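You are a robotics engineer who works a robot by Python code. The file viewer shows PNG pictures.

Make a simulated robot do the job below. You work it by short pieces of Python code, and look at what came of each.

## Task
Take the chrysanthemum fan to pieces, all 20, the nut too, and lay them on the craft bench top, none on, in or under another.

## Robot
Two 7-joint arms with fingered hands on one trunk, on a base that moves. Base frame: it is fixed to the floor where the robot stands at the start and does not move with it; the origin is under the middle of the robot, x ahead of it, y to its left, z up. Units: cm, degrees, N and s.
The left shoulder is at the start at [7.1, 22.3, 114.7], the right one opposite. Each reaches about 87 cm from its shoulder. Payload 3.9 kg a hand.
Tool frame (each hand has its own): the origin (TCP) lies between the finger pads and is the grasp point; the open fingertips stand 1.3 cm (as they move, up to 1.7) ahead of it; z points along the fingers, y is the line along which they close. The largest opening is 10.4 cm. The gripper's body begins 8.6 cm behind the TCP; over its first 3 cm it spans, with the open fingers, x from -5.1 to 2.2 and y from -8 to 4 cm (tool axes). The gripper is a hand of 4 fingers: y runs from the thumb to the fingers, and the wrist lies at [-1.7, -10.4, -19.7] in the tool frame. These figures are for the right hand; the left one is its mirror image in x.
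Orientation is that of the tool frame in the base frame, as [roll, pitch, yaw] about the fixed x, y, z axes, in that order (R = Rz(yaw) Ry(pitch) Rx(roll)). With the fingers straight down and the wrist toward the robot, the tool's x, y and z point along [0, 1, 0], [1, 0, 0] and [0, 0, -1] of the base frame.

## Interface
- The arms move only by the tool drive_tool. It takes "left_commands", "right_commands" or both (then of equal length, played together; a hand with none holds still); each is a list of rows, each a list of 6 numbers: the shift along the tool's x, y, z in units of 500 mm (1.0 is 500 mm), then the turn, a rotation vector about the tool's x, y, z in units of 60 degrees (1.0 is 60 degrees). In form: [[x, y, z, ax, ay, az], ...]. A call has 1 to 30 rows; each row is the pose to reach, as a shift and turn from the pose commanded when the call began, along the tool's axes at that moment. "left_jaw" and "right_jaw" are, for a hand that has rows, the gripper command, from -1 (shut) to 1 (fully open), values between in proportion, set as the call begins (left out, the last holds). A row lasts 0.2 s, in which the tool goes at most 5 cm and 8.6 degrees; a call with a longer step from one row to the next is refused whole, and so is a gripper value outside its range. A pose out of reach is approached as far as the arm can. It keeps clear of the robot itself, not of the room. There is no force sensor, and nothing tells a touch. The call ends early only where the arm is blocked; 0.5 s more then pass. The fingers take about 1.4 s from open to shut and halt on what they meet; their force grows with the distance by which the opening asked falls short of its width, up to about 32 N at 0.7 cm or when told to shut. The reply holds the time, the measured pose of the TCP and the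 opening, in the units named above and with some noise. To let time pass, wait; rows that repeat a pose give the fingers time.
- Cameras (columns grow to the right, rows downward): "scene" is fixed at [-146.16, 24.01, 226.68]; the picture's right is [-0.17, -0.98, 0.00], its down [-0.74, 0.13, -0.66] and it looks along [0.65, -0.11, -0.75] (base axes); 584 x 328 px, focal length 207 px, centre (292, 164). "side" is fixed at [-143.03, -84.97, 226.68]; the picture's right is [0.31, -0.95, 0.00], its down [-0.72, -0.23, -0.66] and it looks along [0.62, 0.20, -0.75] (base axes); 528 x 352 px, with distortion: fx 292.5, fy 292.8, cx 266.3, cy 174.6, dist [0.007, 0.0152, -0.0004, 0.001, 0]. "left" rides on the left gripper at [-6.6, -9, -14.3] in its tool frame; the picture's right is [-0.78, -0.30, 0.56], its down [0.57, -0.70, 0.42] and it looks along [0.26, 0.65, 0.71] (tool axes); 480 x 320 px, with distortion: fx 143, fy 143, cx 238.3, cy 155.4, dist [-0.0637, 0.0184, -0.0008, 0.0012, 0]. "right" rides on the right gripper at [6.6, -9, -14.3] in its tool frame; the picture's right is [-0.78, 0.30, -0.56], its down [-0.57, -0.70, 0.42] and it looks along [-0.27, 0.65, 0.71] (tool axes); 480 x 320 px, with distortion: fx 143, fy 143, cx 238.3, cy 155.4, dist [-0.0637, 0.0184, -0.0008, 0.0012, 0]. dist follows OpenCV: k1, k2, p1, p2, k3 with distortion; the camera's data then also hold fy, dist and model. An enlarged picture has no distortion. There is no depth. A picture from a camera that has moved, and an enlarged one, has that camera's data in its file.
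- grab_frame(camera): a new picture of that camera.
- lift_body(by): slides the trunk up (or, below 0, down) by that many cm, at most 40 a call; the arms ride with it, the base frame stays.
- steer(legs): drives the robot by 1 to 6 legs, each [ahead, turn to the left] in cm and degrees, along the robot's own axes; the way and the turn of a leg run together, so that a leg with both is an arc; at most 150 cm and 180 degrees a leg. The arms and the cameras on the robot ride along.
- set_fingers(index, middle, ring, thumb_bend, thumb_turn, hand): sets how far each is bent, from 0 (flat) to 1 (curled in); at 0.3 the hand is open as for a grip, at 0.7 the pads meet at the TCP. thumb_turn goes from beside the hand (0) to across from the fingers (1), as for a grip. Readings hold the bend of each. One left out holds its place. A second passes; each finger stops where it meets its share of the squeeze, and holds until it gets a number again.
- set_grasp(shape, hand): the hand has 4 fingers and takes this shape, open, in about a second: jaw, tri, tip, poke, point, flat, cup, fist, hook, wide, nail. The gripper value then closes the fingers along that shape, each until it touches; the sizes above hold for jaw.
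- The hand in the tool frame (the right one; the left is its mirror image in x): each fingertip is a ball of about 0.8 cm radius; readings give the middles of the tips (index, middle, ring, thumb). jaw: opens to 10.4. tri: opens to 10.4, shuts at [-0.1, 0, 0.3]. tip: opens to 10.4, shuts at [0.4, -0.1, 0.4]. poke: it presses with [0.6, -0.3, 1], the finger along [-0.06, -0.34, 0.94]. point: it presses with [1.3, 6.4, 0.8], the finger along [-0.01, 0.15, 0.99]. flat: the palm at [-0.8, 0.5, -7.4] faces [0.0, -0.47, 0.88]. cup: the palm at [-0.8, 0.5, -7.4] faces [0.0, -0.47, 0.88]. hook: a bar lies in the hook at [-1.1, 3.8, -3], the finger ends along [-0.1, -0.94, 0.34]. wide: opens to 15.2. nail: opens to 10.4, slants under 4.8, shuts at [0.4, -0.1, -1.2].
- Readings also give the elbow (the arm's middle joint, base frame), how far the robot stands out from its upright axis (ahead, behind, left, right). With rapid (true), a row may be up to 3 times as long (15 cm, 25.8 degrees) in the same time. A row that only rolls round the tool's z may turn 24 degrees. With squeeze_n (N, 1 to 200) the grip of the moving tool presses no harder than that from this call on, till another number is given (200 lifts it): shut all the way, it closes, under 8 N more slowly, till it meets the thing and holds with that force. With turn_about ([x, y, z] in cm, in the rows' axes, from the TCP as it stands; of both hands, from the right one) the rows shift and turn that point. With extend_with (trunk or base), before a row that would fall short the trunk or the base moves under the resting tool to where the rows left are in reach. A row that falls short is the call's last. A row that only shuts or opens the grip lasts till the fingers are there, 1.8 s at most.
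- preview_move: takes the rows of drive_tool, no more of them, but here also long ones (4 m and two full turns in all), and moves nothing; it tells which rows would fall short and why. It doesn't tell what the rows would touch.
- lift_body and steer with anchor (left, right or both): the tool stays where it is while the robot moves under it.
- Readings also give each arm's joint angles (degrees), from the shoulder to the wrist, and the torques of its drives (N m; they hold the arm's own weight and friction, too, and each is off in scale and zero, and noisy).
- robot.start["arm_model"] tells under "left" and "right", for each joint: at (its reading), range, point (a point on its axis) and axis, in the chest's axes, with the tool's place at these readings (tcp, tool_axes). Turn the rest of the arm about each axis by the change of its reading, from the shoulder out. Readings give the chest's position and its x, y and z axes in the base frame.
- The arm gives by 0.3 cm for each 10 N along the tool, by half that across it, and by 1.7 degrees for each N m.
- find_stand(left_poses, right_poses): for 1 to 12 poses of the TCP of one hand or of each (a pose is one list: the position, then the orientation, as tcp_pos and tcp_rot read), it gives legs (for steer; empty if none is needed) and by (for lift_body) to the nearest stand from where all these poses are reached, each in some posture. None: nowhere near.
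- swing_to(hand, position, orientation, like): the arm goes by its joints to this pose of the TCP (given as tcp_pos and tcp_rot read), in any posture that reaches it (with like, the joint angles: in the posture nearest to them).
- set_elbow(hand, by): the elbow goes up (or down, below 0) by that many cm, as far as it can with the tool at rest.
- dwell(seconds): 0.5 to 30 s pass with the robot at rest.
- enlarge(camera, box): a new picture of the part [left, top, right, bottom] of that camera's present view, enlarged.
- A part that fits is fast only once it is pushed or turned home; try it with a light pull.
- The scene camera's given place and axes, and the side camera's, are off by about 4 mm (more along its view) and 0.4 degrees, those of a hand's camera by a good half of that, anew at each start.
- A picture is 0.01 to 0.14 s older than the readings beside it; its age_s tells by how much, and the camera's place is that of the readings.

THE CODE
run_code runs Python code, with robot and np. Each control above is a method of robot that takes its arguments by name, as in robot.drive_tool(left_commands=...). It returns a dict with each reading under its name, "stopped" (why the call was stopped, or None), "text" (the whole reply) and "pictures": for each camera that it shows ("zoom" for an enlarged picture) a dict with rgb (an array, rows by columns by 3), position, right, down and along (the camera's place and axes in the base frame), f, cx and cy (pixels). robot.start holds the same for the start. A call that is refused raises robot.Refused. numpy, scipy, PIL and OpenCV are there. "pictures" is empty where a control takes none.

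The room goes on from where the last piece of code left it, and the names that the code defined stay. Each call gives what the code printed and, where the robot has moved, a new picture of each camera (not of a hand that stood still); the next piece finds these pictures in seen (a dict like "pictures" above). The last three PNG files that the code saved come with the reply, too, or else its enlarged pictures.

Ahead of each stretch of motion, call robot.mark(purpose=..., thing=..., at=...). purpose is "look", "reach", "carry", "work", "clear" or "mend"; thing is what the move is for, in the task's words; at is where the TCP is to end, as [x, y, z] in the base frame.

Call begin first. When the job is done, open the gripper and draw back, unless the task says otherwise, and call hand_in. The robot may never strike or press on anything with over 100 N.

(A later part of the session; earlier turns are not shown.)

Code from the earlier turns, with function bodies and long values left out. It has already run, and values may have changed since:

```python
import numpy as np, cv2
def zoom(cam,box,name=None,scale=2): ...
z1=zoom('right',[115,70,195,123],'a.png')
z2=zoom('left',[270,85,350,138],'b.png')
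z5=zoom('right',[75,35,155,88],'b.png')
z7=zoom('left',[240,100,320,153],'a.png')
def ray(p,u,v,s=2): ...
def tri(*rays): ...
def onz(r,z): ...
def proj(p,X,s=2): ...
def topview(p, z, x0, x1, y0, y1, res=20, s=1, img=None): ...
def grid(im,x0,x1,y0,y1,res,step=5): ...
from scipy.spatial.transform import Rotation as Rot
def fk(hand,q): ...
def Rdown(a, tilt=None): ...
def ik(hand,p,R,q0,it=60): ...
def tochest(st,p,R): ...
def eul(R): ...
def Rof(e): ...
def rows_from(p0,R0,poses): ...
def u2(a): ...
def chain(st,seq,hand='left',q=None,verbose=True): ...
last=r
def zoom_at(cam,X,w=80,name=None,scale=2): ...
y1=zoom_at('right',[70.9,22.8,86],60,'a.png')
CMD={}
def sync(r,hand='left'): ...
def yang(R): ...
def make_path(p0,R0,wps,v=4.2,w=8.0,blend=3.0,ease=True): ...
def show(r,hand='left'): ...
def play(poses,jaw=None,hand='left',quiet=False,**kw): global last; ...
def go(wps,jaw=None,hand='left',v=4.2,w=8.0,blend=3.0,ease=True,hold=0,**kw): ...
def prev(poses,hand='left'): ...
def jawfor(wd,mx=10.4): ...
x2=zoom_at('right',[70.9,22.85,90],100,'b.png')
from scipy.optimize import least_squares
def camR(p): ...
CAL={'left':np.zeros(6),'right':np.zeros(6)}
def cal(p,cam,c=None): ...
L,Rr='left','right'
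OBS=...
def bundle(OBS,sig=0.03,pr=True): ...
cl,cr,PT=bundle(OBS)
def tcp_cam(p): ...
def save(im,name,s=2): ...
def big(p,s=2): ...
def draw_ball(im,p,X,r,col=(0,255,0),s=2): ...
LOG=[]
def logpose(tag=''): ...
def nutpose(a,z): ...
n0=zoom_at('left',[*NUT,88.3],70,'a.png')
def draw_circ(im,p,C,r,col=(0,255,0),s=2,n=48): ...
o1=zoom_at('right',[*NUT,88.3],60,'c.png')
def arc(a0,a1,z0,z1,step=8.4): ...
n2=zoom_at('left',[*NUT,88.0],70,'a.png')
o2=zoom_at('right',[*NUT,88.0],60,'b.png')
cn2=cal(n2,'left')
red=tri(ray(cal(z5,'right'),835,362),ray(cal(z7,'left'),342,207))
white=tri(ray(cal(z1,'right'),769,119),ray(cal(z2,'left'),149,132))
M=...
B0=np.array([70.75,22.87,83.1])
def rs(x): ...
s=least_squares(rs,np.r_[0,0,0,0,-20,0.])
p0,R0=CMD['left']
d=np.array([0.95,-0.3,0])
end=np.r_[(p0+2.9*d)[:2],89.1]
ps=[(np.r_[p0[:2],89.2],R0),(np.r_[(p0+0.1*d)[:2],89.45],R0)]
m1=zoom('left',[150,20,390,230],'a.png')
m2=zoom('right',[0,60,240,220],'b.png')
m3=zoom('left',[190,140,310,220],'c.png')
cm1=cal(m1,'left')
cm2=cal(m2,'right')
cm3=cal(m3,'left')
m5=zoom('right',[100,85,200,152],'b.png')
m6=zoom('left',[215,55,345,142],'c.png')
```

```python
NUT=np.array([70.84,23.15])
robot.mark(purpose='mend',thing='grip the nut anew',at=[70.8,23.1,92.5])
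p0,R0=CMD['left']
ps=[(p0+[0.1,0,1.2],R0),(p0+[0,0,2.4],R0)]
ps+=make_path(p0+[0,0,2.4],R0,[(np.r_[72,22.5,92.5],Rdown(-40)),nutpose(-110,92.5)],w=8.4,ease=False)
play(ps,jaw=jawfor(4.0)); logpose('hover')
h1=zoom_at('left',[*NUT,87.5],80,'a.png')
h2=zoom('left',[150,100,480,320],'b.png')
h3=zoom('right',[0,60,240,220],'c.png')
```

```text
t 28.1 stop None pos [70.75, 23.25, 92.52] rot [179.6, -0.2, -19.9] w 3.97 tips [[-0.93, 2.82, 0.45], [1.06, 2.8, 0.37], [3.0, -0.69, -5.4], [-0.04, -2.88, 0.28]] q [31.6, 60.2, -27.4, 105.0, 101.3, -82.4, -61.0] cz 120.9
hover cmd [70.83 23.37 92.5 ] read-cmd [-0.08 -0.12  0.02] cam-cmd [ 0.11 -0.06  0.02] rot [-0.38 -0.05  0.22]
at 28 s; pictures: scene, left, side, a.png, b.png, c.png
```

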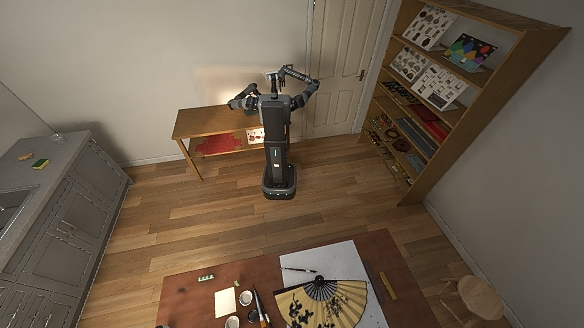

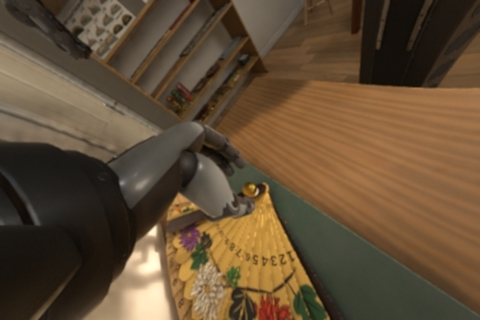

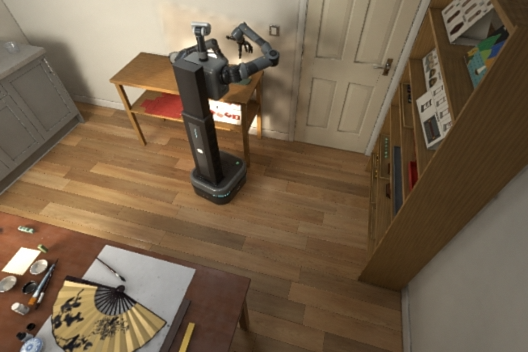

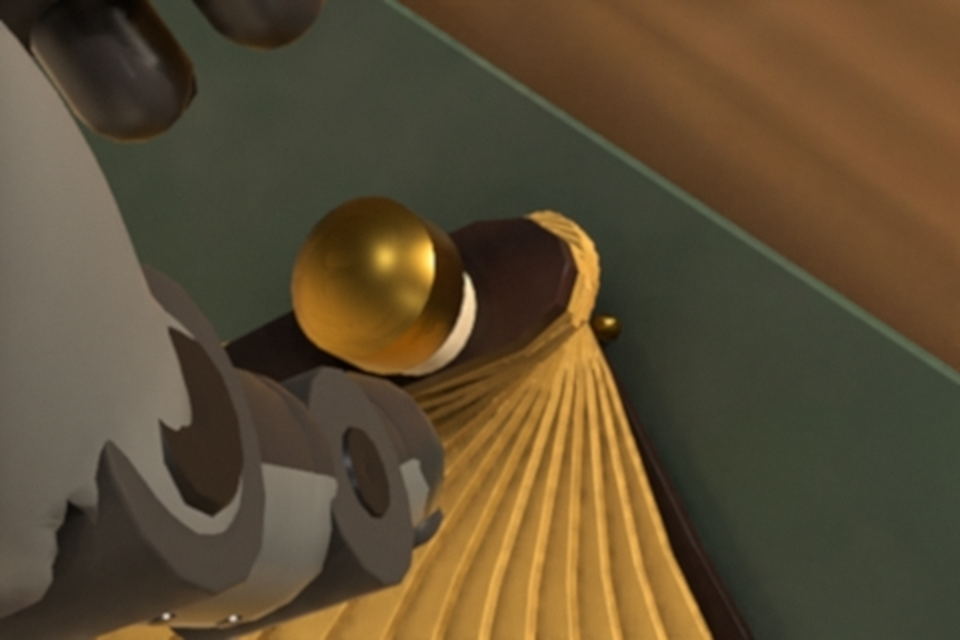

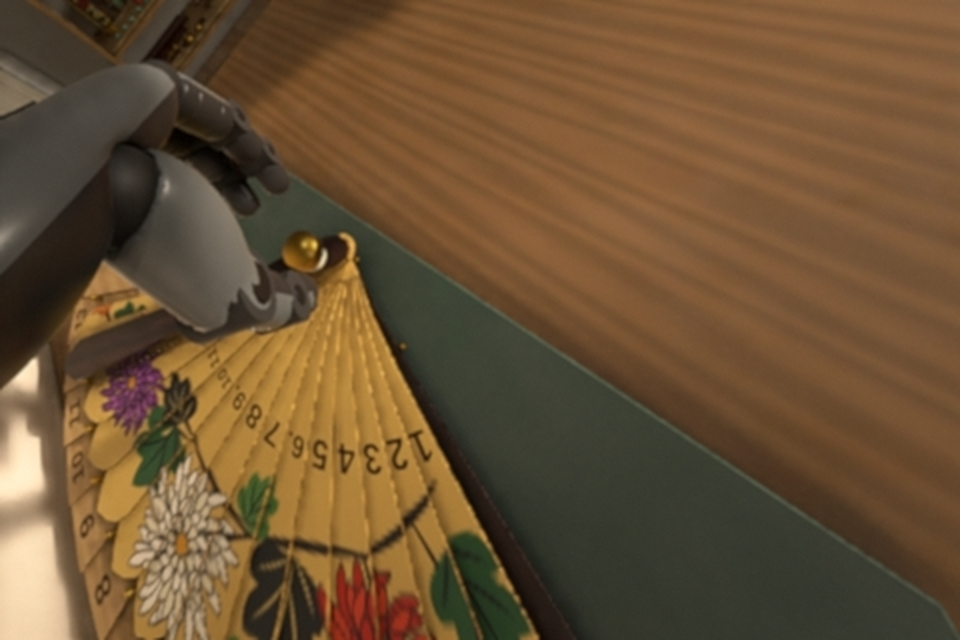

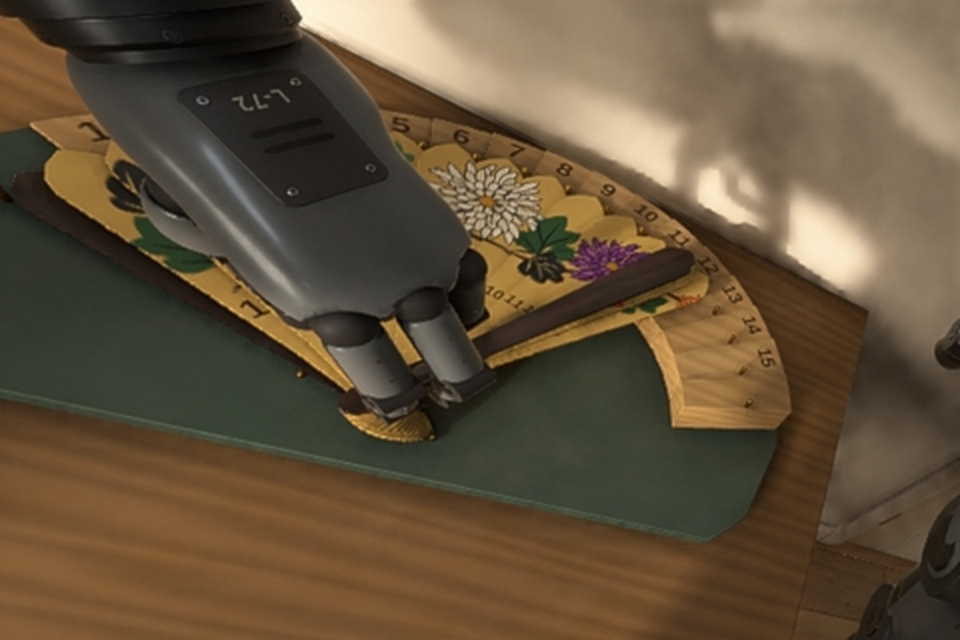

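```python
ch1=cal(h1,'left')
print(tri(ray(ch1,363,278),ray(cm3,299,500)))
h4=zoom('left',[230,215,330,282],'a.png')
im=big(h1); C=tri(ray(ch1,363,278),ray(cm3,299,500))[0]
draw_circ(im,ch1,C,1.0); pc,Rc=tcp_cam(h1)
for t in last['left_fingertips']: draw_ball(im,ch1,pc+Rc@np.array(t),0.75)
save(im,'b.png')
im=big(m3); draw_circ(im,cm3,C,1.0); pc,Rc=tcp_cam(m3)
for t in [[-0.69, -0.03, 0.24], [1.1, 0.36, 0.2], [0.05, 0.36, -0.08]]: draw_ball(im,cm3,pc+Rc@np.array(t),0.75)
save(im,'c.png')
```

```text
(array([70.98, 22.96, 89.27]), [0.19, 0.19])
at 28 s; pictures: a.png, b.png, c.png
```

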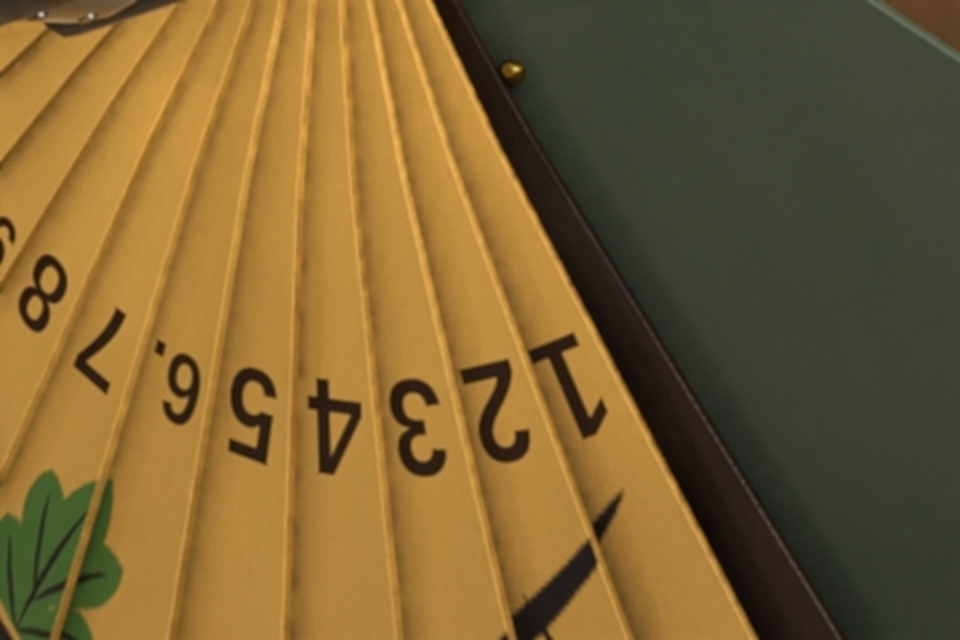

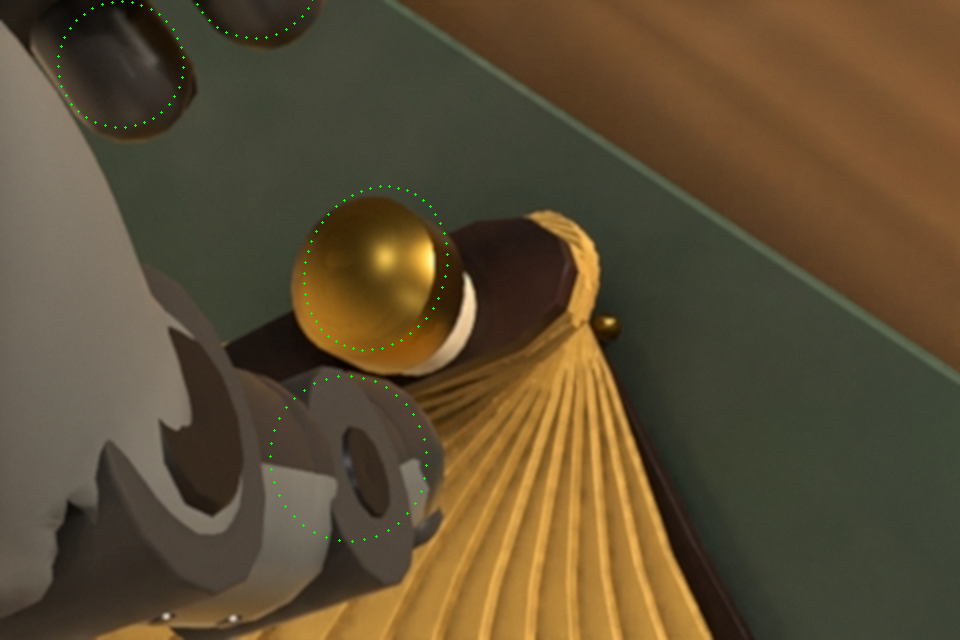

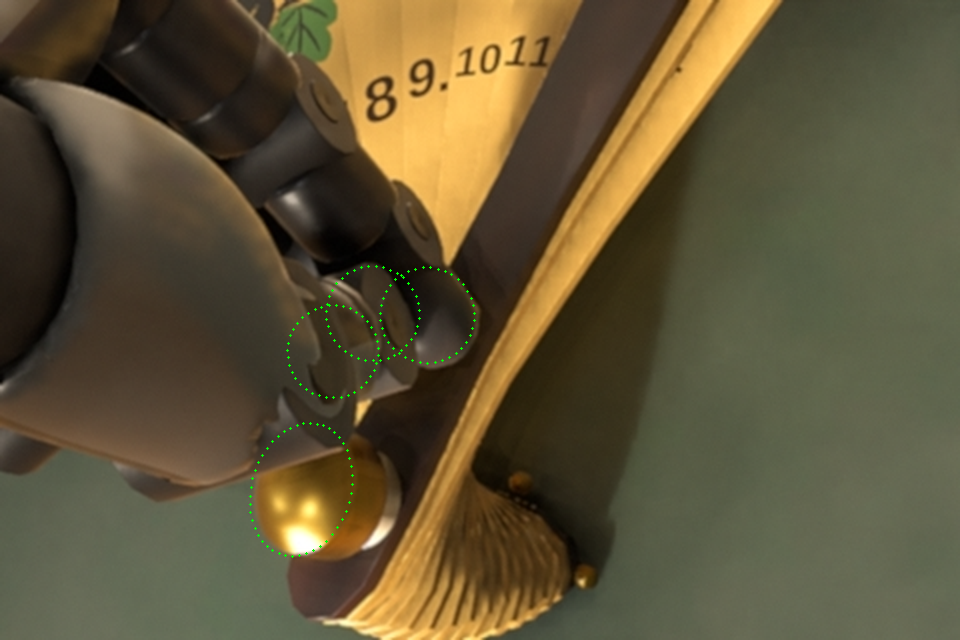

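```python
for p in (y1,x2,o1,o2,m2,h3): print(p['position'],p['along'],p['right'])
for t,c,rd,pc in LOG: print(t,(rd-c).round(2),(pc-c).round(2),(pc-rd).round(2))
```

```text
[ 57.98   9.19 127.13] [ 0.5804 -0.3912 -0.7142] [ 0.1328 -0.8199  0.557 ]
[ 58.08   9.15 127.22] [ 0.5812 -0.3921 -0.7131] [ 0.1336 -0.8184  0.5589]
[ 58.09   9.15 127.23] [ 0.5811 -0.3921 -0.7132] [ 0.1335 -0.8185  0.5588]
[ 58.07   9.16 127.23] [ 0.5813 -0.3921 -0.7129] [ 0.1336 -0.8183  0.5591]
[ 58.11   9.15 127.22] [ 0.581  -0.3921 -0.7133] [ 0.1336 -0.8184  0.5588]
[ 58.13   9.13 127.21] [ 0.5809 -0.3921 -0.7133] [ 0.1336 -0.8184  0.5589]
down [ 0.24 -0.21 -0.05] [ 0.37 -0.06  0.12] [0.13 0.16 0.17]
shut [ 0.15 -0.12  0.03] [ 0.33 -0.06  0.17] [0.18 0.07 0.14]
turn1 [-0.07 -0.    0.42] [-0.04 -0.1   0.48] [ 0.03 -0.1   0.06]
settle [-0.   -0.14 -0.02] [ 0.09 -0.06  0.16] [0.09 0.08 0.18]
hover [-0.08 -0.12  0.02] [ 0.11 -0.06  0.02] [0.2  0.05 0.  ]
at 28 s; pictures: none, as the robot has not moved
```

```python
h5=zoom('left',[160,215,250,320],'a.png')
h6=zoom('right',[50,130,140,190],'b.png')
```

```text
at 28 s; pictures: a.png, b.png
```

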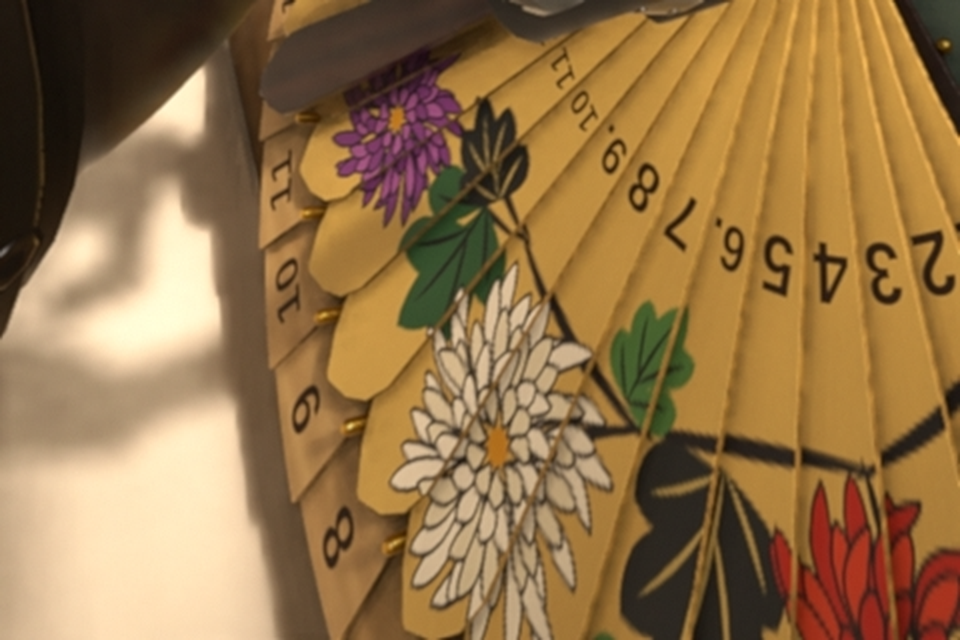

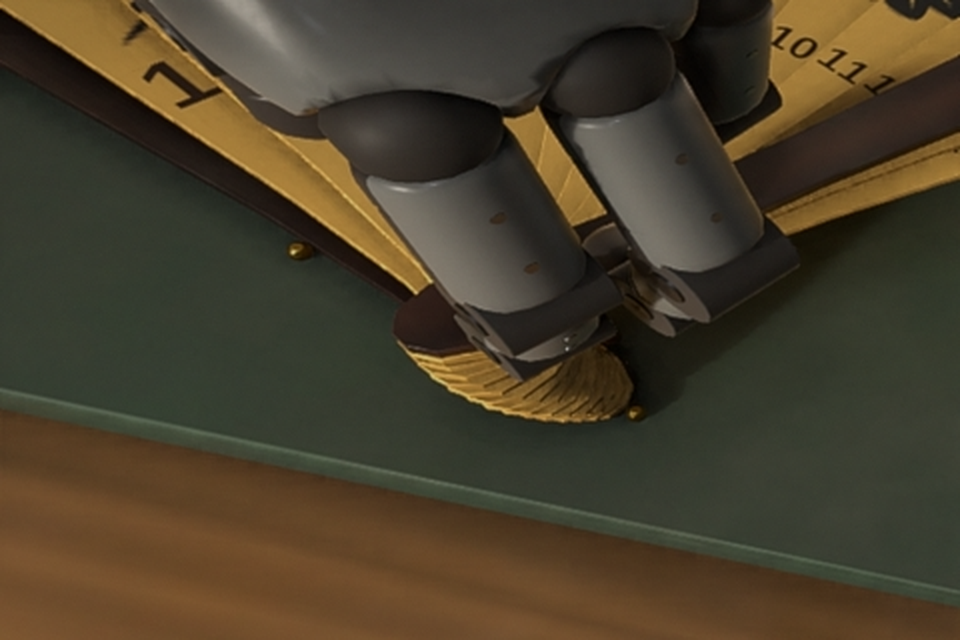

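```python
OBS2=dict(OBS)
OBS2['dot9']=[o for o in OBS['dot9'] if o[0] is not z2]
OBS2['nutrim']=OBS['nutrim']+[(n0,L,409,276)]
OBS2.update({'ballA2':[(n2,L,862,437),(m3,L,586,575),(h6,Rr,635,413)],
'ballD2':[(n2,L,747,298),(m3,L,519,483),(o2,Rr,682,371)],
'ballC2':[(h4,L,512,71),(h6,Rr,298,251)],
'pin13b':[(m6,L,878,225),(m5,Rr,770,492)],
'pin10b':[(m6,L,466,264),(m5,Rr,595,310),(h5,L,309,214)],
'pin9b':[(m6,L,361,301),(m5,Rr,514,260),(h5,L,323,317)],
'pin8b':[(m6,L,267,344),(m5,Rr,423,214),(h5,L,352,428)],
'white2':[(m6,L,161,497),(m5,Rr,234,242),(h5,L,497,447)],
'purple2':[(m5,Rr,526,396),(h5,L,397,118)],
'dot9b':[(m3,L,444,86),(h5,L,610,132)],
'stem2':[(h4,L,623,491),(h6,Rr,122,43)],
'nut2':[(m3,L,299,500),(h1,L,363,278)]})
cl,cr,PT=bundle(OBS2)
```

```text
L [ 0.32  0.06  0.04 -0.35 -0.16 -0.31] [0.11 0.08 0.13 0.05 0.05 0.04]
R [ 0.19  0.04 -0.13  0.14 -0.35 -0.26] [0.16 0.12 0.15 0.12 0.16 0.09]
dot6 [78.86 26.1  84.99] [0.04 0.03 0.19] [0.01, 0.03, 0.03]
dot9 [79.46 22.22 85.57] [0.04 0.03 0.19] [0.01, 0.04, 0.05, 0.14, 0.08]
purple [84.64 15.35 86.32] [0.05 0.04 0.19] [0.02, 0.02, 0.03]
orange [81.5   8.26 87.  ] [0.05 0.04 0.19] [0.11, 0.16, 0.01]
stem [74.94 32.51 83.83] [0.03 0.03 0.19] [0.03, 0.02, 0.03, 0.03, 0.03]
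ballC [71.26 28.08 83.37] [0.03 0.02 0.19] [0.05, 0.02, 0.05, 0.19, 0.03]
ballA [70.04 20.86 83.25] [0.05 0.03 0.19] [0.05, 0.02, 0.08, 0.1, 0.11]
pin16 [78.22  4.37 88.07] [0.04 0.04 0.19] [0.01, 0.0, 0.0]
pin15 [80.93  5.69 87.82] [0.05 0.05 0.19] [0.03, 0.06, 0.03]
pin14 [83.34  7.43 87.61] [0.05 0.05 0.19] [0.04, 0.05, 0.03]
nutrim [70.71 23.01 89.06] [0.03 0.03 0.18] [0.03, 0.16, 0.03, 0.11, 0.04, 0.09]
pin0 [75.2  42.53 84.4 ] [0.07 0.04 0.21] [0.01, 0.01]
pin3 [83.17 38.64 84.92] [0.08 0.04 0.21] [0.03, 0.04]
restc [79.28  0.98 87.06] [0.05 0.04 0.19] [0.01, 0.03, 0.04]
ballA2 [70.73 20.83 82.95] [0.05 0.08 0.32] [0.11, 0.07, 0.01]
ballD2 [72.27 22.23 83.25] [0.07 0.1  0.32] [0.14, 0.06, 0.02]
ballC2 [71.73 27.95 83.42] [0.03 0.03 0.2 ] [0.0, 0.0]
pin13b [86.24  9.66 87.67] [0.15 0.03 0.25] [0.01, 0.01]
pin10b [90.76 17.48 86.61] [0.06 0.03 0.2 ] [0.09, 0.02, 0.03]
pin9b [91.29 20.42 86.41] [0.06 0.03 0.19] [0.05, 0.05, 0.01]
pin8b [91.42 23.43 86.15] [0.06 0.03 0.2 ] [0.07, 0.06, 0.03]
white2 [87.21 26.71 85.78] [0.06 0.03 0.2 ] [0.11, 0.01, 0.08]
purple2 [86.28 17.65 86.42] [0.05 0.03 0.2 ] [0.01, 0.01]
dot9b [80.01 23.51 85.8 ] [0.04 0.03 0.19] [0.01, 0.02]
stem2 [74.49 32.63 84.43] [0.05 0.04 0.2 ] [0.04, 0.03]
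nut2 [70.98 22.91 89.17] [0.08 0.03 0.19] [0.09, 0.1]
at 28 s; pictures: none, as the robot has not moved
```

```python
CAL['left']=cl; CAL['right']=cr
pc,Rc=tcp_cam(h1); X=onz(ray(cal(h1,'left'),363,278),89.15); print(X,Rc.T@(X-pc))
GO=np.array([0.17,0.12,0])
CMD['left']=(pc.copy(),Rc.copy()); NUT=X[:2]
go([nutpose(-110,89.05)],v=1.5); logpose('down2')
n0=zoom_at('left',[*NUT,88.5],60)
c0=cal(n0,'left'); pc,Rc=tcp_cam(n0); im=big(n0)
draw_circ(im,c0,[*NUT,89.15],1.0)
for t in last['left_fingertips']: draw_ball(im,c0,pc+Rc@np.array(t),0.75,(255,0,0))
save(im,'a.png'); print(proj(c0,[*NUT,89.15]),n0['f'])
```

```text
[71.09 22.89 89.15] [0.26481944 0.3210406  3.37685921]
t 29.0 stop None pos [70.71, 22.97, 88.94] rot [-179.9, 0.0, -19.9] w 3.97 tips [[-0.93, 2.82, 0.45], [1.06, 2.8, 0.37], [3.0, -0.69, -5.4], [-0.04, -2.88, 0.28]] q [30.3, 57.8, -30.1, 102.9, 97.9, -80.2, -63.0] cz 120.9
down2 cmd [70.97 23.06 89.05] read-cmd [-0.26 -0.09 -0.11] cam-cmd [-0.08 -0.11 -0.01] rot [0.06 0.05 0.2 ]
[410.11005523 275.34293816] 1126.6
at 29 s; pictures: scene, left, side, a.png
```

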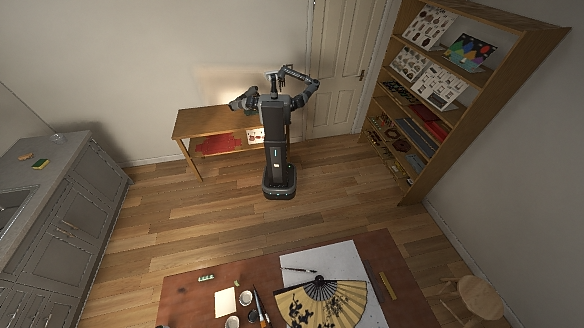

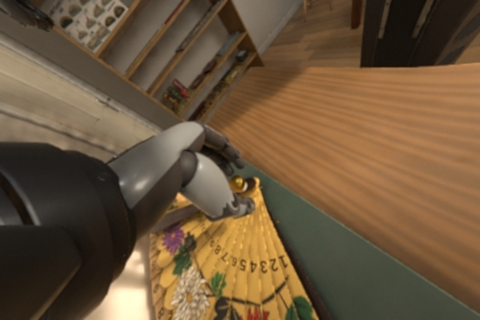

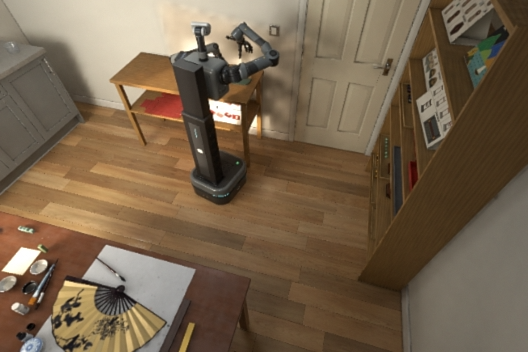

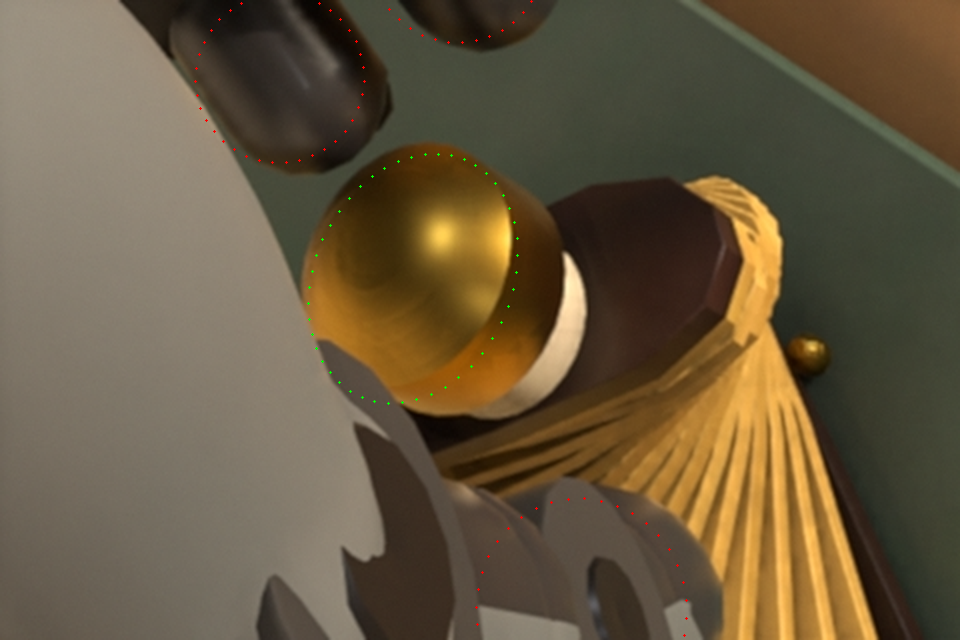

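```python
play([CMD['left']],jaw=-1,squeeze_n=5); logpose('shut5')
n1=zoom_at('left',[*NUT,88.5],60)
c1=cal(n1,'left'); pc,Rc=tcp_cam(n1); im=big(n1)
draw_circ(im,c1,[*NUT,89.15],1.0)
for t in last['left_fingertips']: draw_ball(im,c1,pc+Rc@np.array(t),0.75,(255,0,0))
save(im,'a.png'); print(last['left_bend'])
o1=zoom_at('right',[*NUT,88.3],50,'b.png')
```

```text
t 30.9 stop None pos [70.68, 22.94, 88.99] rot [-179.9, 0.0, -19.9] w 1.15 tips [[-0.84, 1.02, 0.41], [1.04, 1.19, 0.44], [2.94, -0.64, -5.96], [-0.05, -1.72, 0.23]] q [30.3, 57.8, -30.1, 103.0, 97.9, -80.1, -63.0] cz 120.9
shut5 cmd [70.97 23.06 89.05] read-cmd [-0.29 -0.12 -0.06] cam-cmd [-0.11 -0.14  0.03] rot [ 0.05 -0.01  0.17]
[0.68, 0.66, 0.98, 0.64, 1.0]
at 32 s; pictures: scene, left, side, a.png, b.png
```

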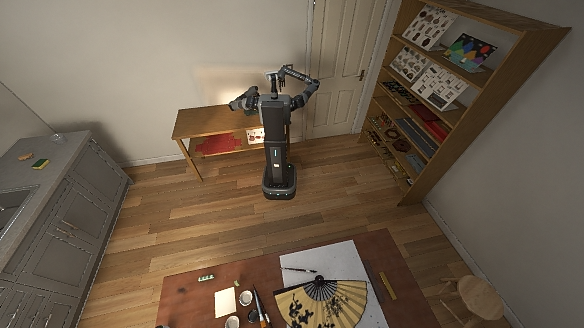

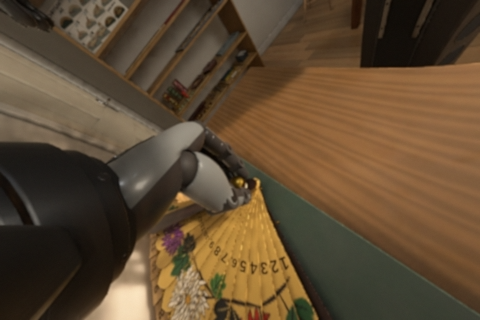

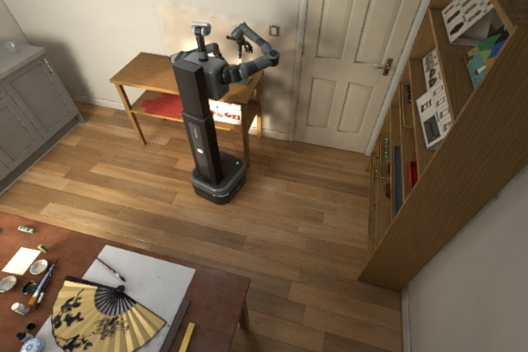

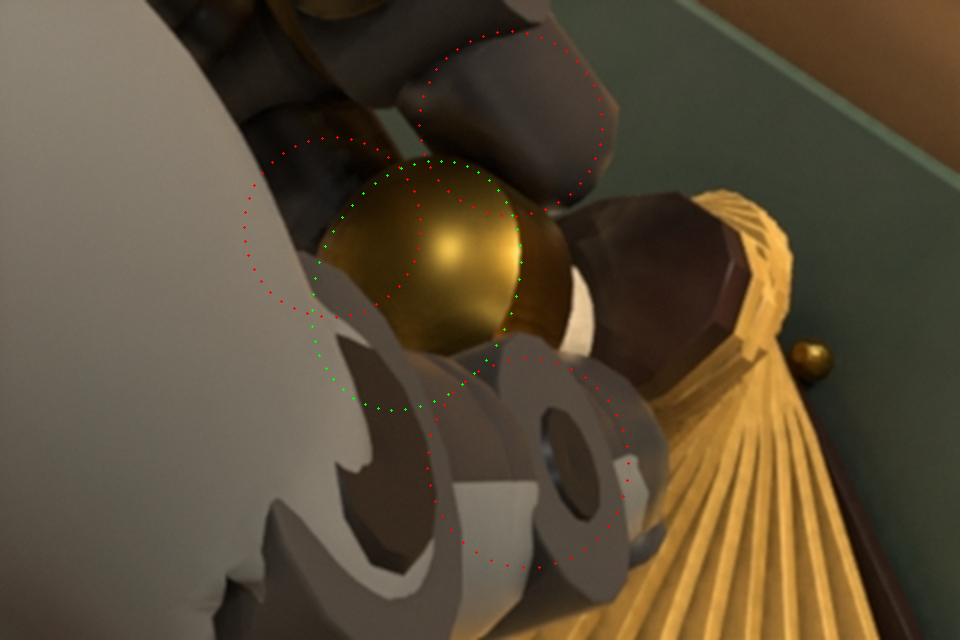

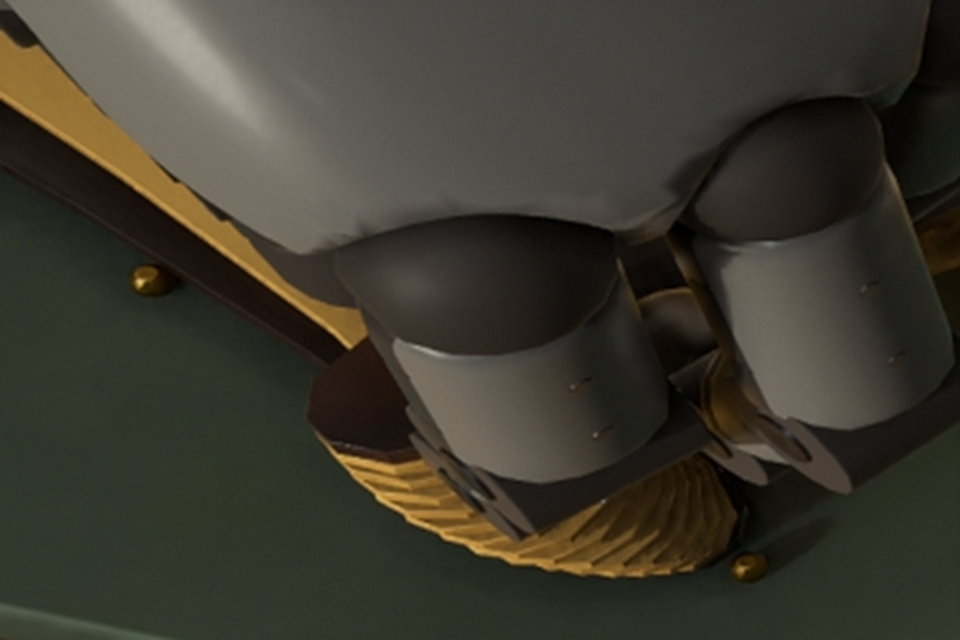

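```python
def circum(t):
    A=np.array([t[0][:2],t[1][:2],t[3][:2]]); M=2*(A[1:]-A[0]); b=(A[1:]**2).sum(1)-(A[0]**2).sum()
    c=np.linalg.solve(M,b); return c.round(2),round(float(np.linalg.norm(A[0]-c)),2)
GO=np.array([0.18,-0.06,0])
NUT=(CMD['left'][0]+CMD['left'][1]@GO)[:2]; print(NUT)
NB=[205,160,275,207]
def nutlook(name):
    p=zoom('left',NB,name); print('circ',circum(last['left_fingertips']),last['left_joint torques']); return p
robot.mark(purpose='work',thing='unscrew the nut',at=[*NUT.round(1),89.0])
play(arc(-110,-75,89.05,89.06,step=7),squeeze_n=8); logpose('t35')
n2=nutlook('a.png')
o2=zoom('right',[0,60,240,220],'b.png')
```

```text
[71.16096055 23.05572447]
t 33.6 stop None pos [70.69, 22.88, 89.07] rot [-179.7, 0.2, 14.9] w 0.91 tips [[-0.74, 0.76, 0.45], [1.1, 1.38, 0.5], [2.96, -0.42, -6.43], [0.13, -1.55, 0.32]] q [19.3, 64.7, -28.0, 117.3, 80.8, -59.9, -24.8] cz 120.92
t35 cmd [71.   22.95 89.06] read-cmd [-0.31 -0.07  0.01] cam-cmd [-0.12 -0.03  0.14] rot [0.16 0.38 0.01]
circ (array([ 0.56, -0.07]), 1.54) [10.68, 7.0, 11.95, 0.96, -1.25, 0.57, -0.04]
at 34 s; pictures: scene, left, side, a.png, b.png
```

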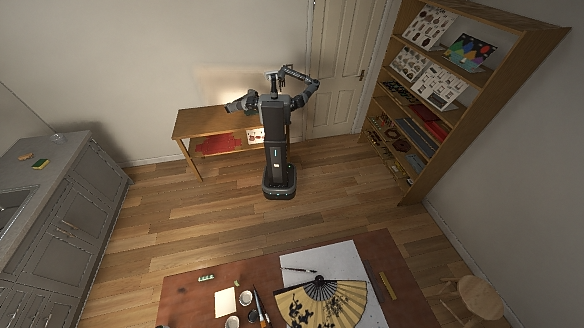

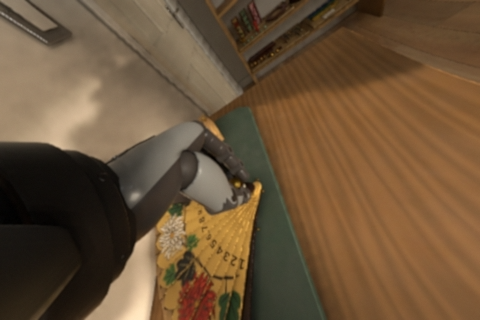

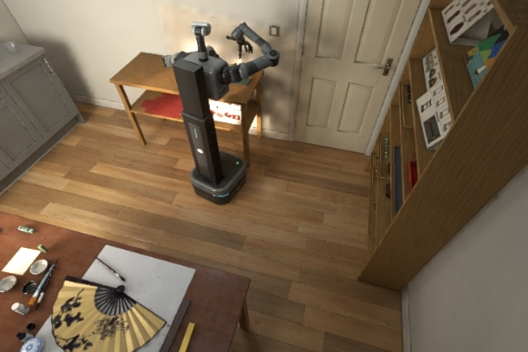

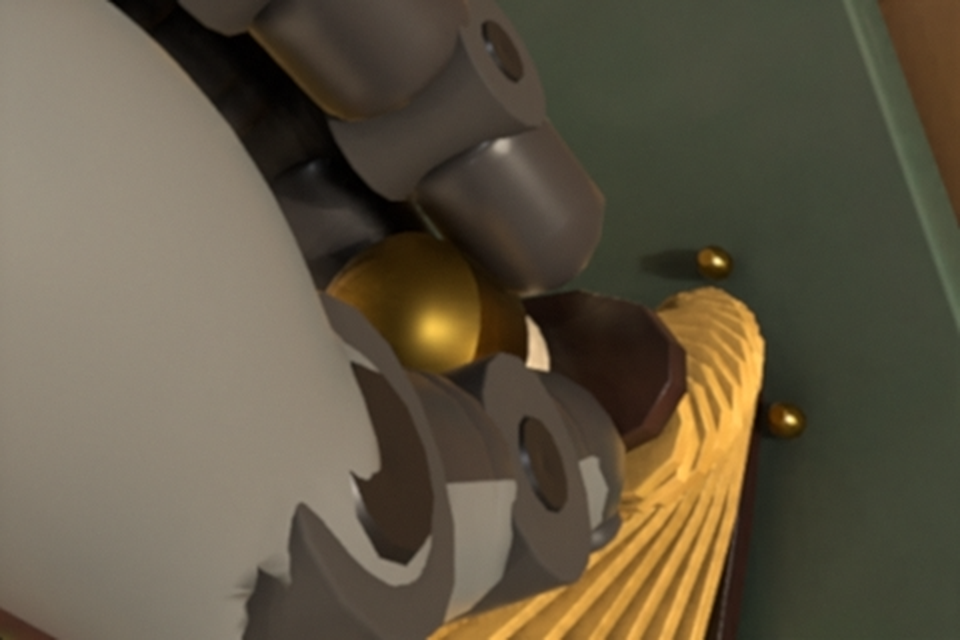

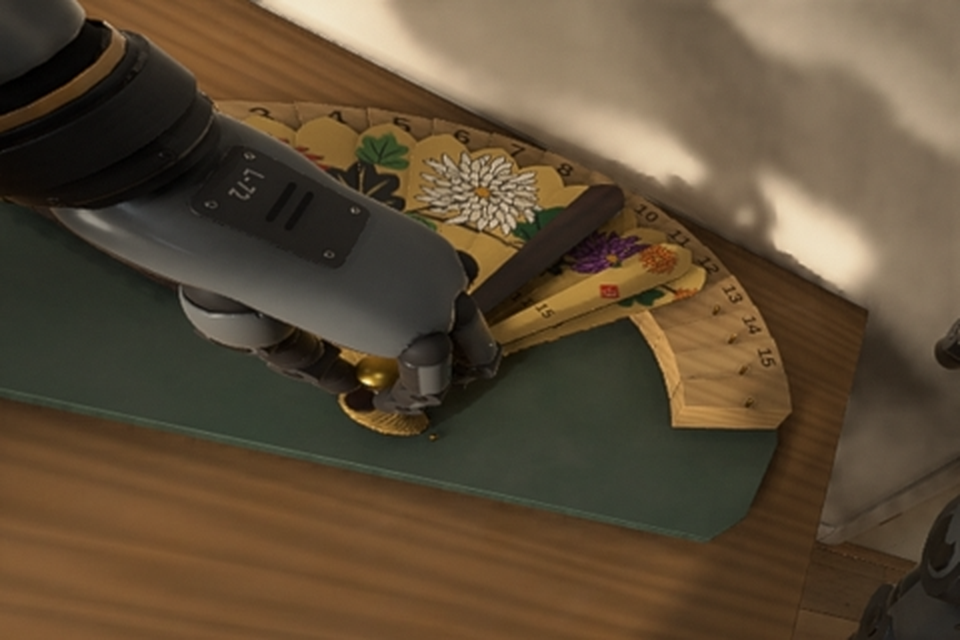

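```python
o3=zoom_at('right',[70.9,23,88.3],36,'a.png')
s3=zoom_at('side',[73,23,88],50,'b.png')
cn2=cal(n2,'left'); pc,Rc=tcp_cam(n2)
for z in (88.9,89.2,89.5): X=onz(ray(cn2,394,332),z); print(z,X,(Rc.T@(X-pc)).round(2))
print(pc,[ (pc+Rc@np.array(t)).round(2) for t in last['left_fingertips']])
```

```text
88.9 [71.67 22.86 88.9 ] [0.74 0.27 0.29]
89.2 [71.47 23.01 89.2 ] [ 0.59  0.07 -0.01]
89.5 [71.27 23.16 89.5 ] [ 0.43 -0.13 -0.3 ]
[70.88458141 22.92601245 89.19690889] [array([70.36, 22.  , 88.75]), array([72.3 , 21.88, 88.69]), array([73.67, 24.08, 95.61]), array([70.61, 24.46, 88.88])]
at 38 s; pictures: a.png, b.png
```

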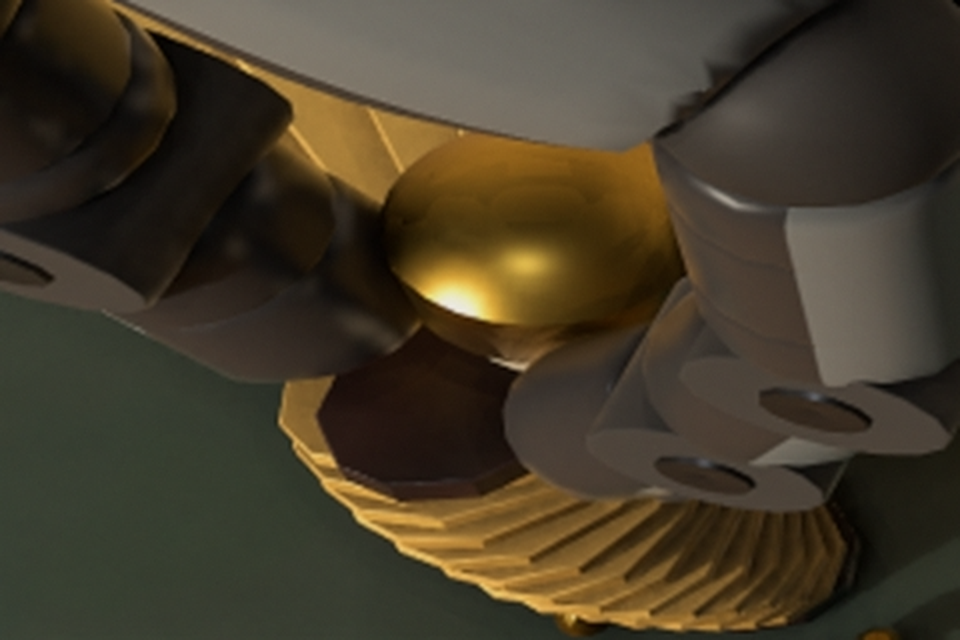

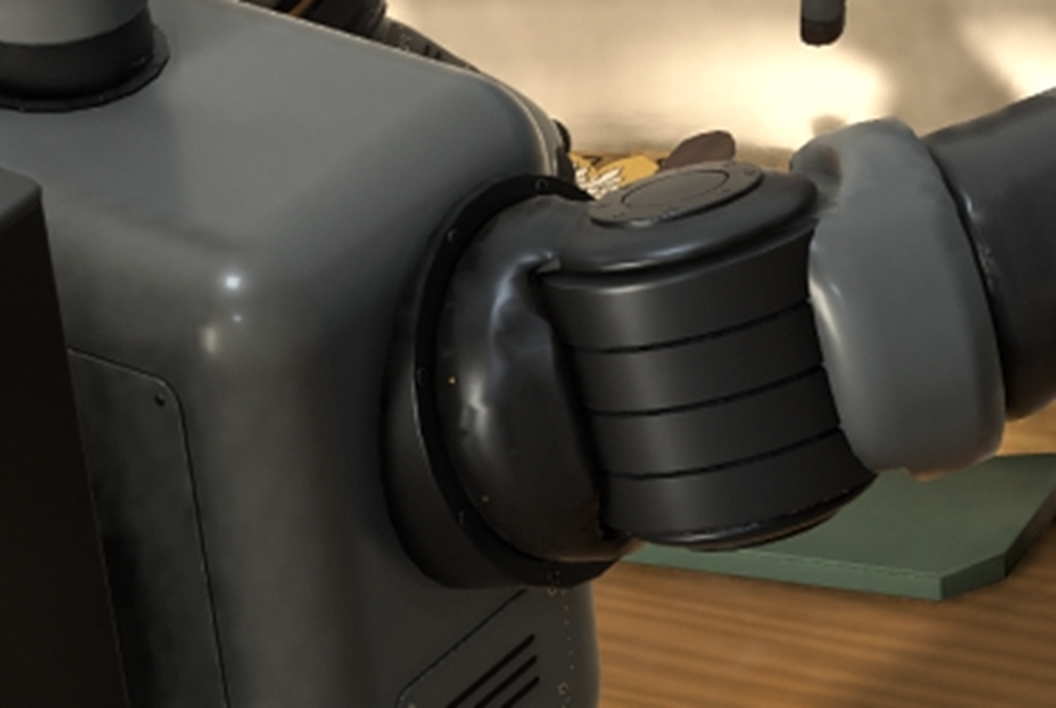

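```python
n3=zoom('left',[215,165,265,198])
co3=cal(o3,'right'); cn3=cal(n3,'left')
print('nut',tri(ray(cn2,394,332),ray(co3,535,232)))
print('butt corner',tri(ray(cn2,672,368),ray(co3,338,465)), tri(ray(cn2,660,420),ray(co3,320,412)))
im=big(o3); pc,Rc=tcp_cam(n3)
for t in last['left_fingertips']: draw_ball(im,co3,pc+Rc@np.array(t),0.75,(255,0,0))
save(im,'a.png')
im=big(n3)
for t in last['left_fingertips']: draw_ball(im,cn3,pc+Rc@np.array(t),0.75,(255,0,0))
save(im,'b.png')
o4=zoom('right',[60,80,200,173],'c.png')
```

```text
nut (array([71.4 , 23.06, 89.3 ]), [0.0, 0.0])
butt corner (array([69.45, 23.53, 87.66]), [0.04, 0.04]) (array([69.81, 23.92, 87.5 ]), [0.11, 0.11])
at 38 s; pictures: a.png, b.png, c.png
```

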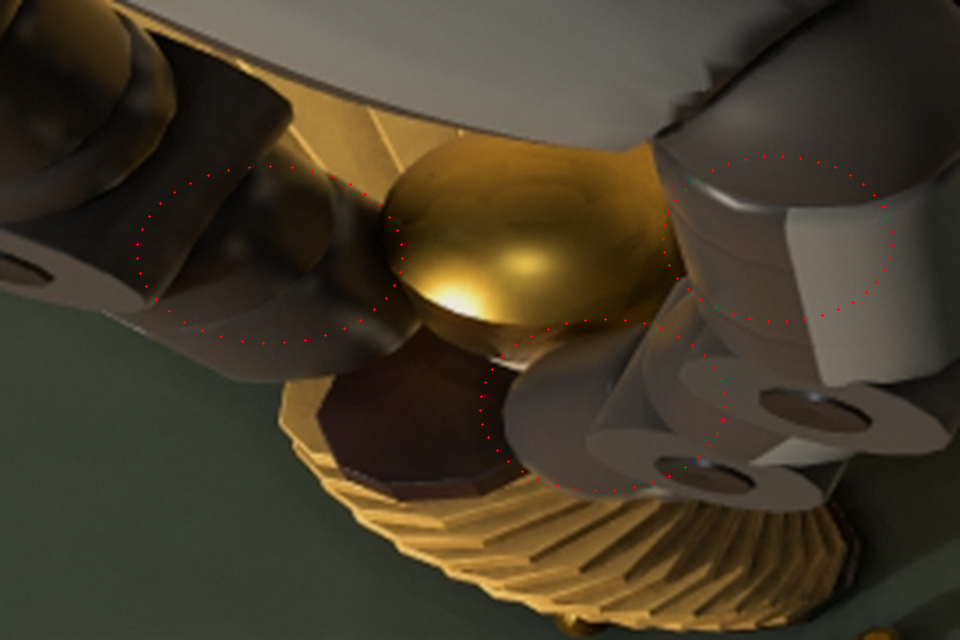

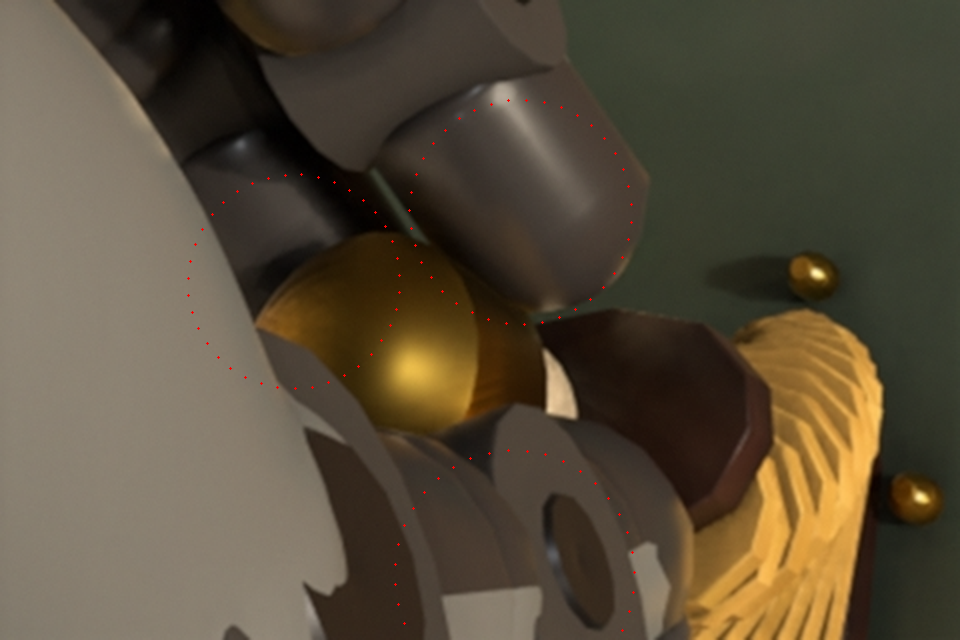

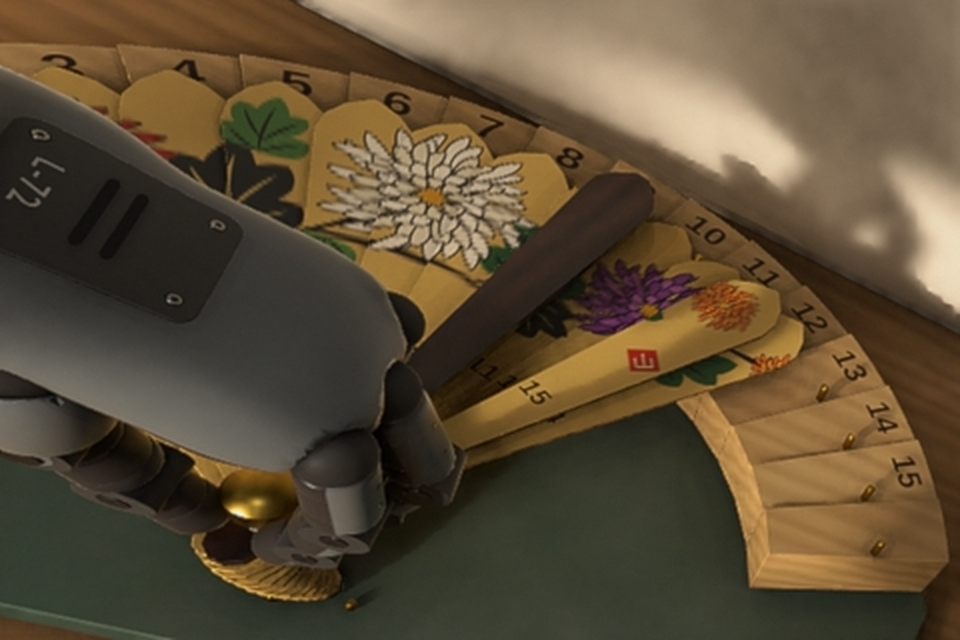

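```python
n4=zoom('left',[150,205,300,305],'a.png')
o5=zoom('right',[75,150,125,183],'b.png')
n5=zoom('left',[235,165,295,245],'c.png')
```

```text
at 38 s; pictures: a.png, b.png, c.png
```

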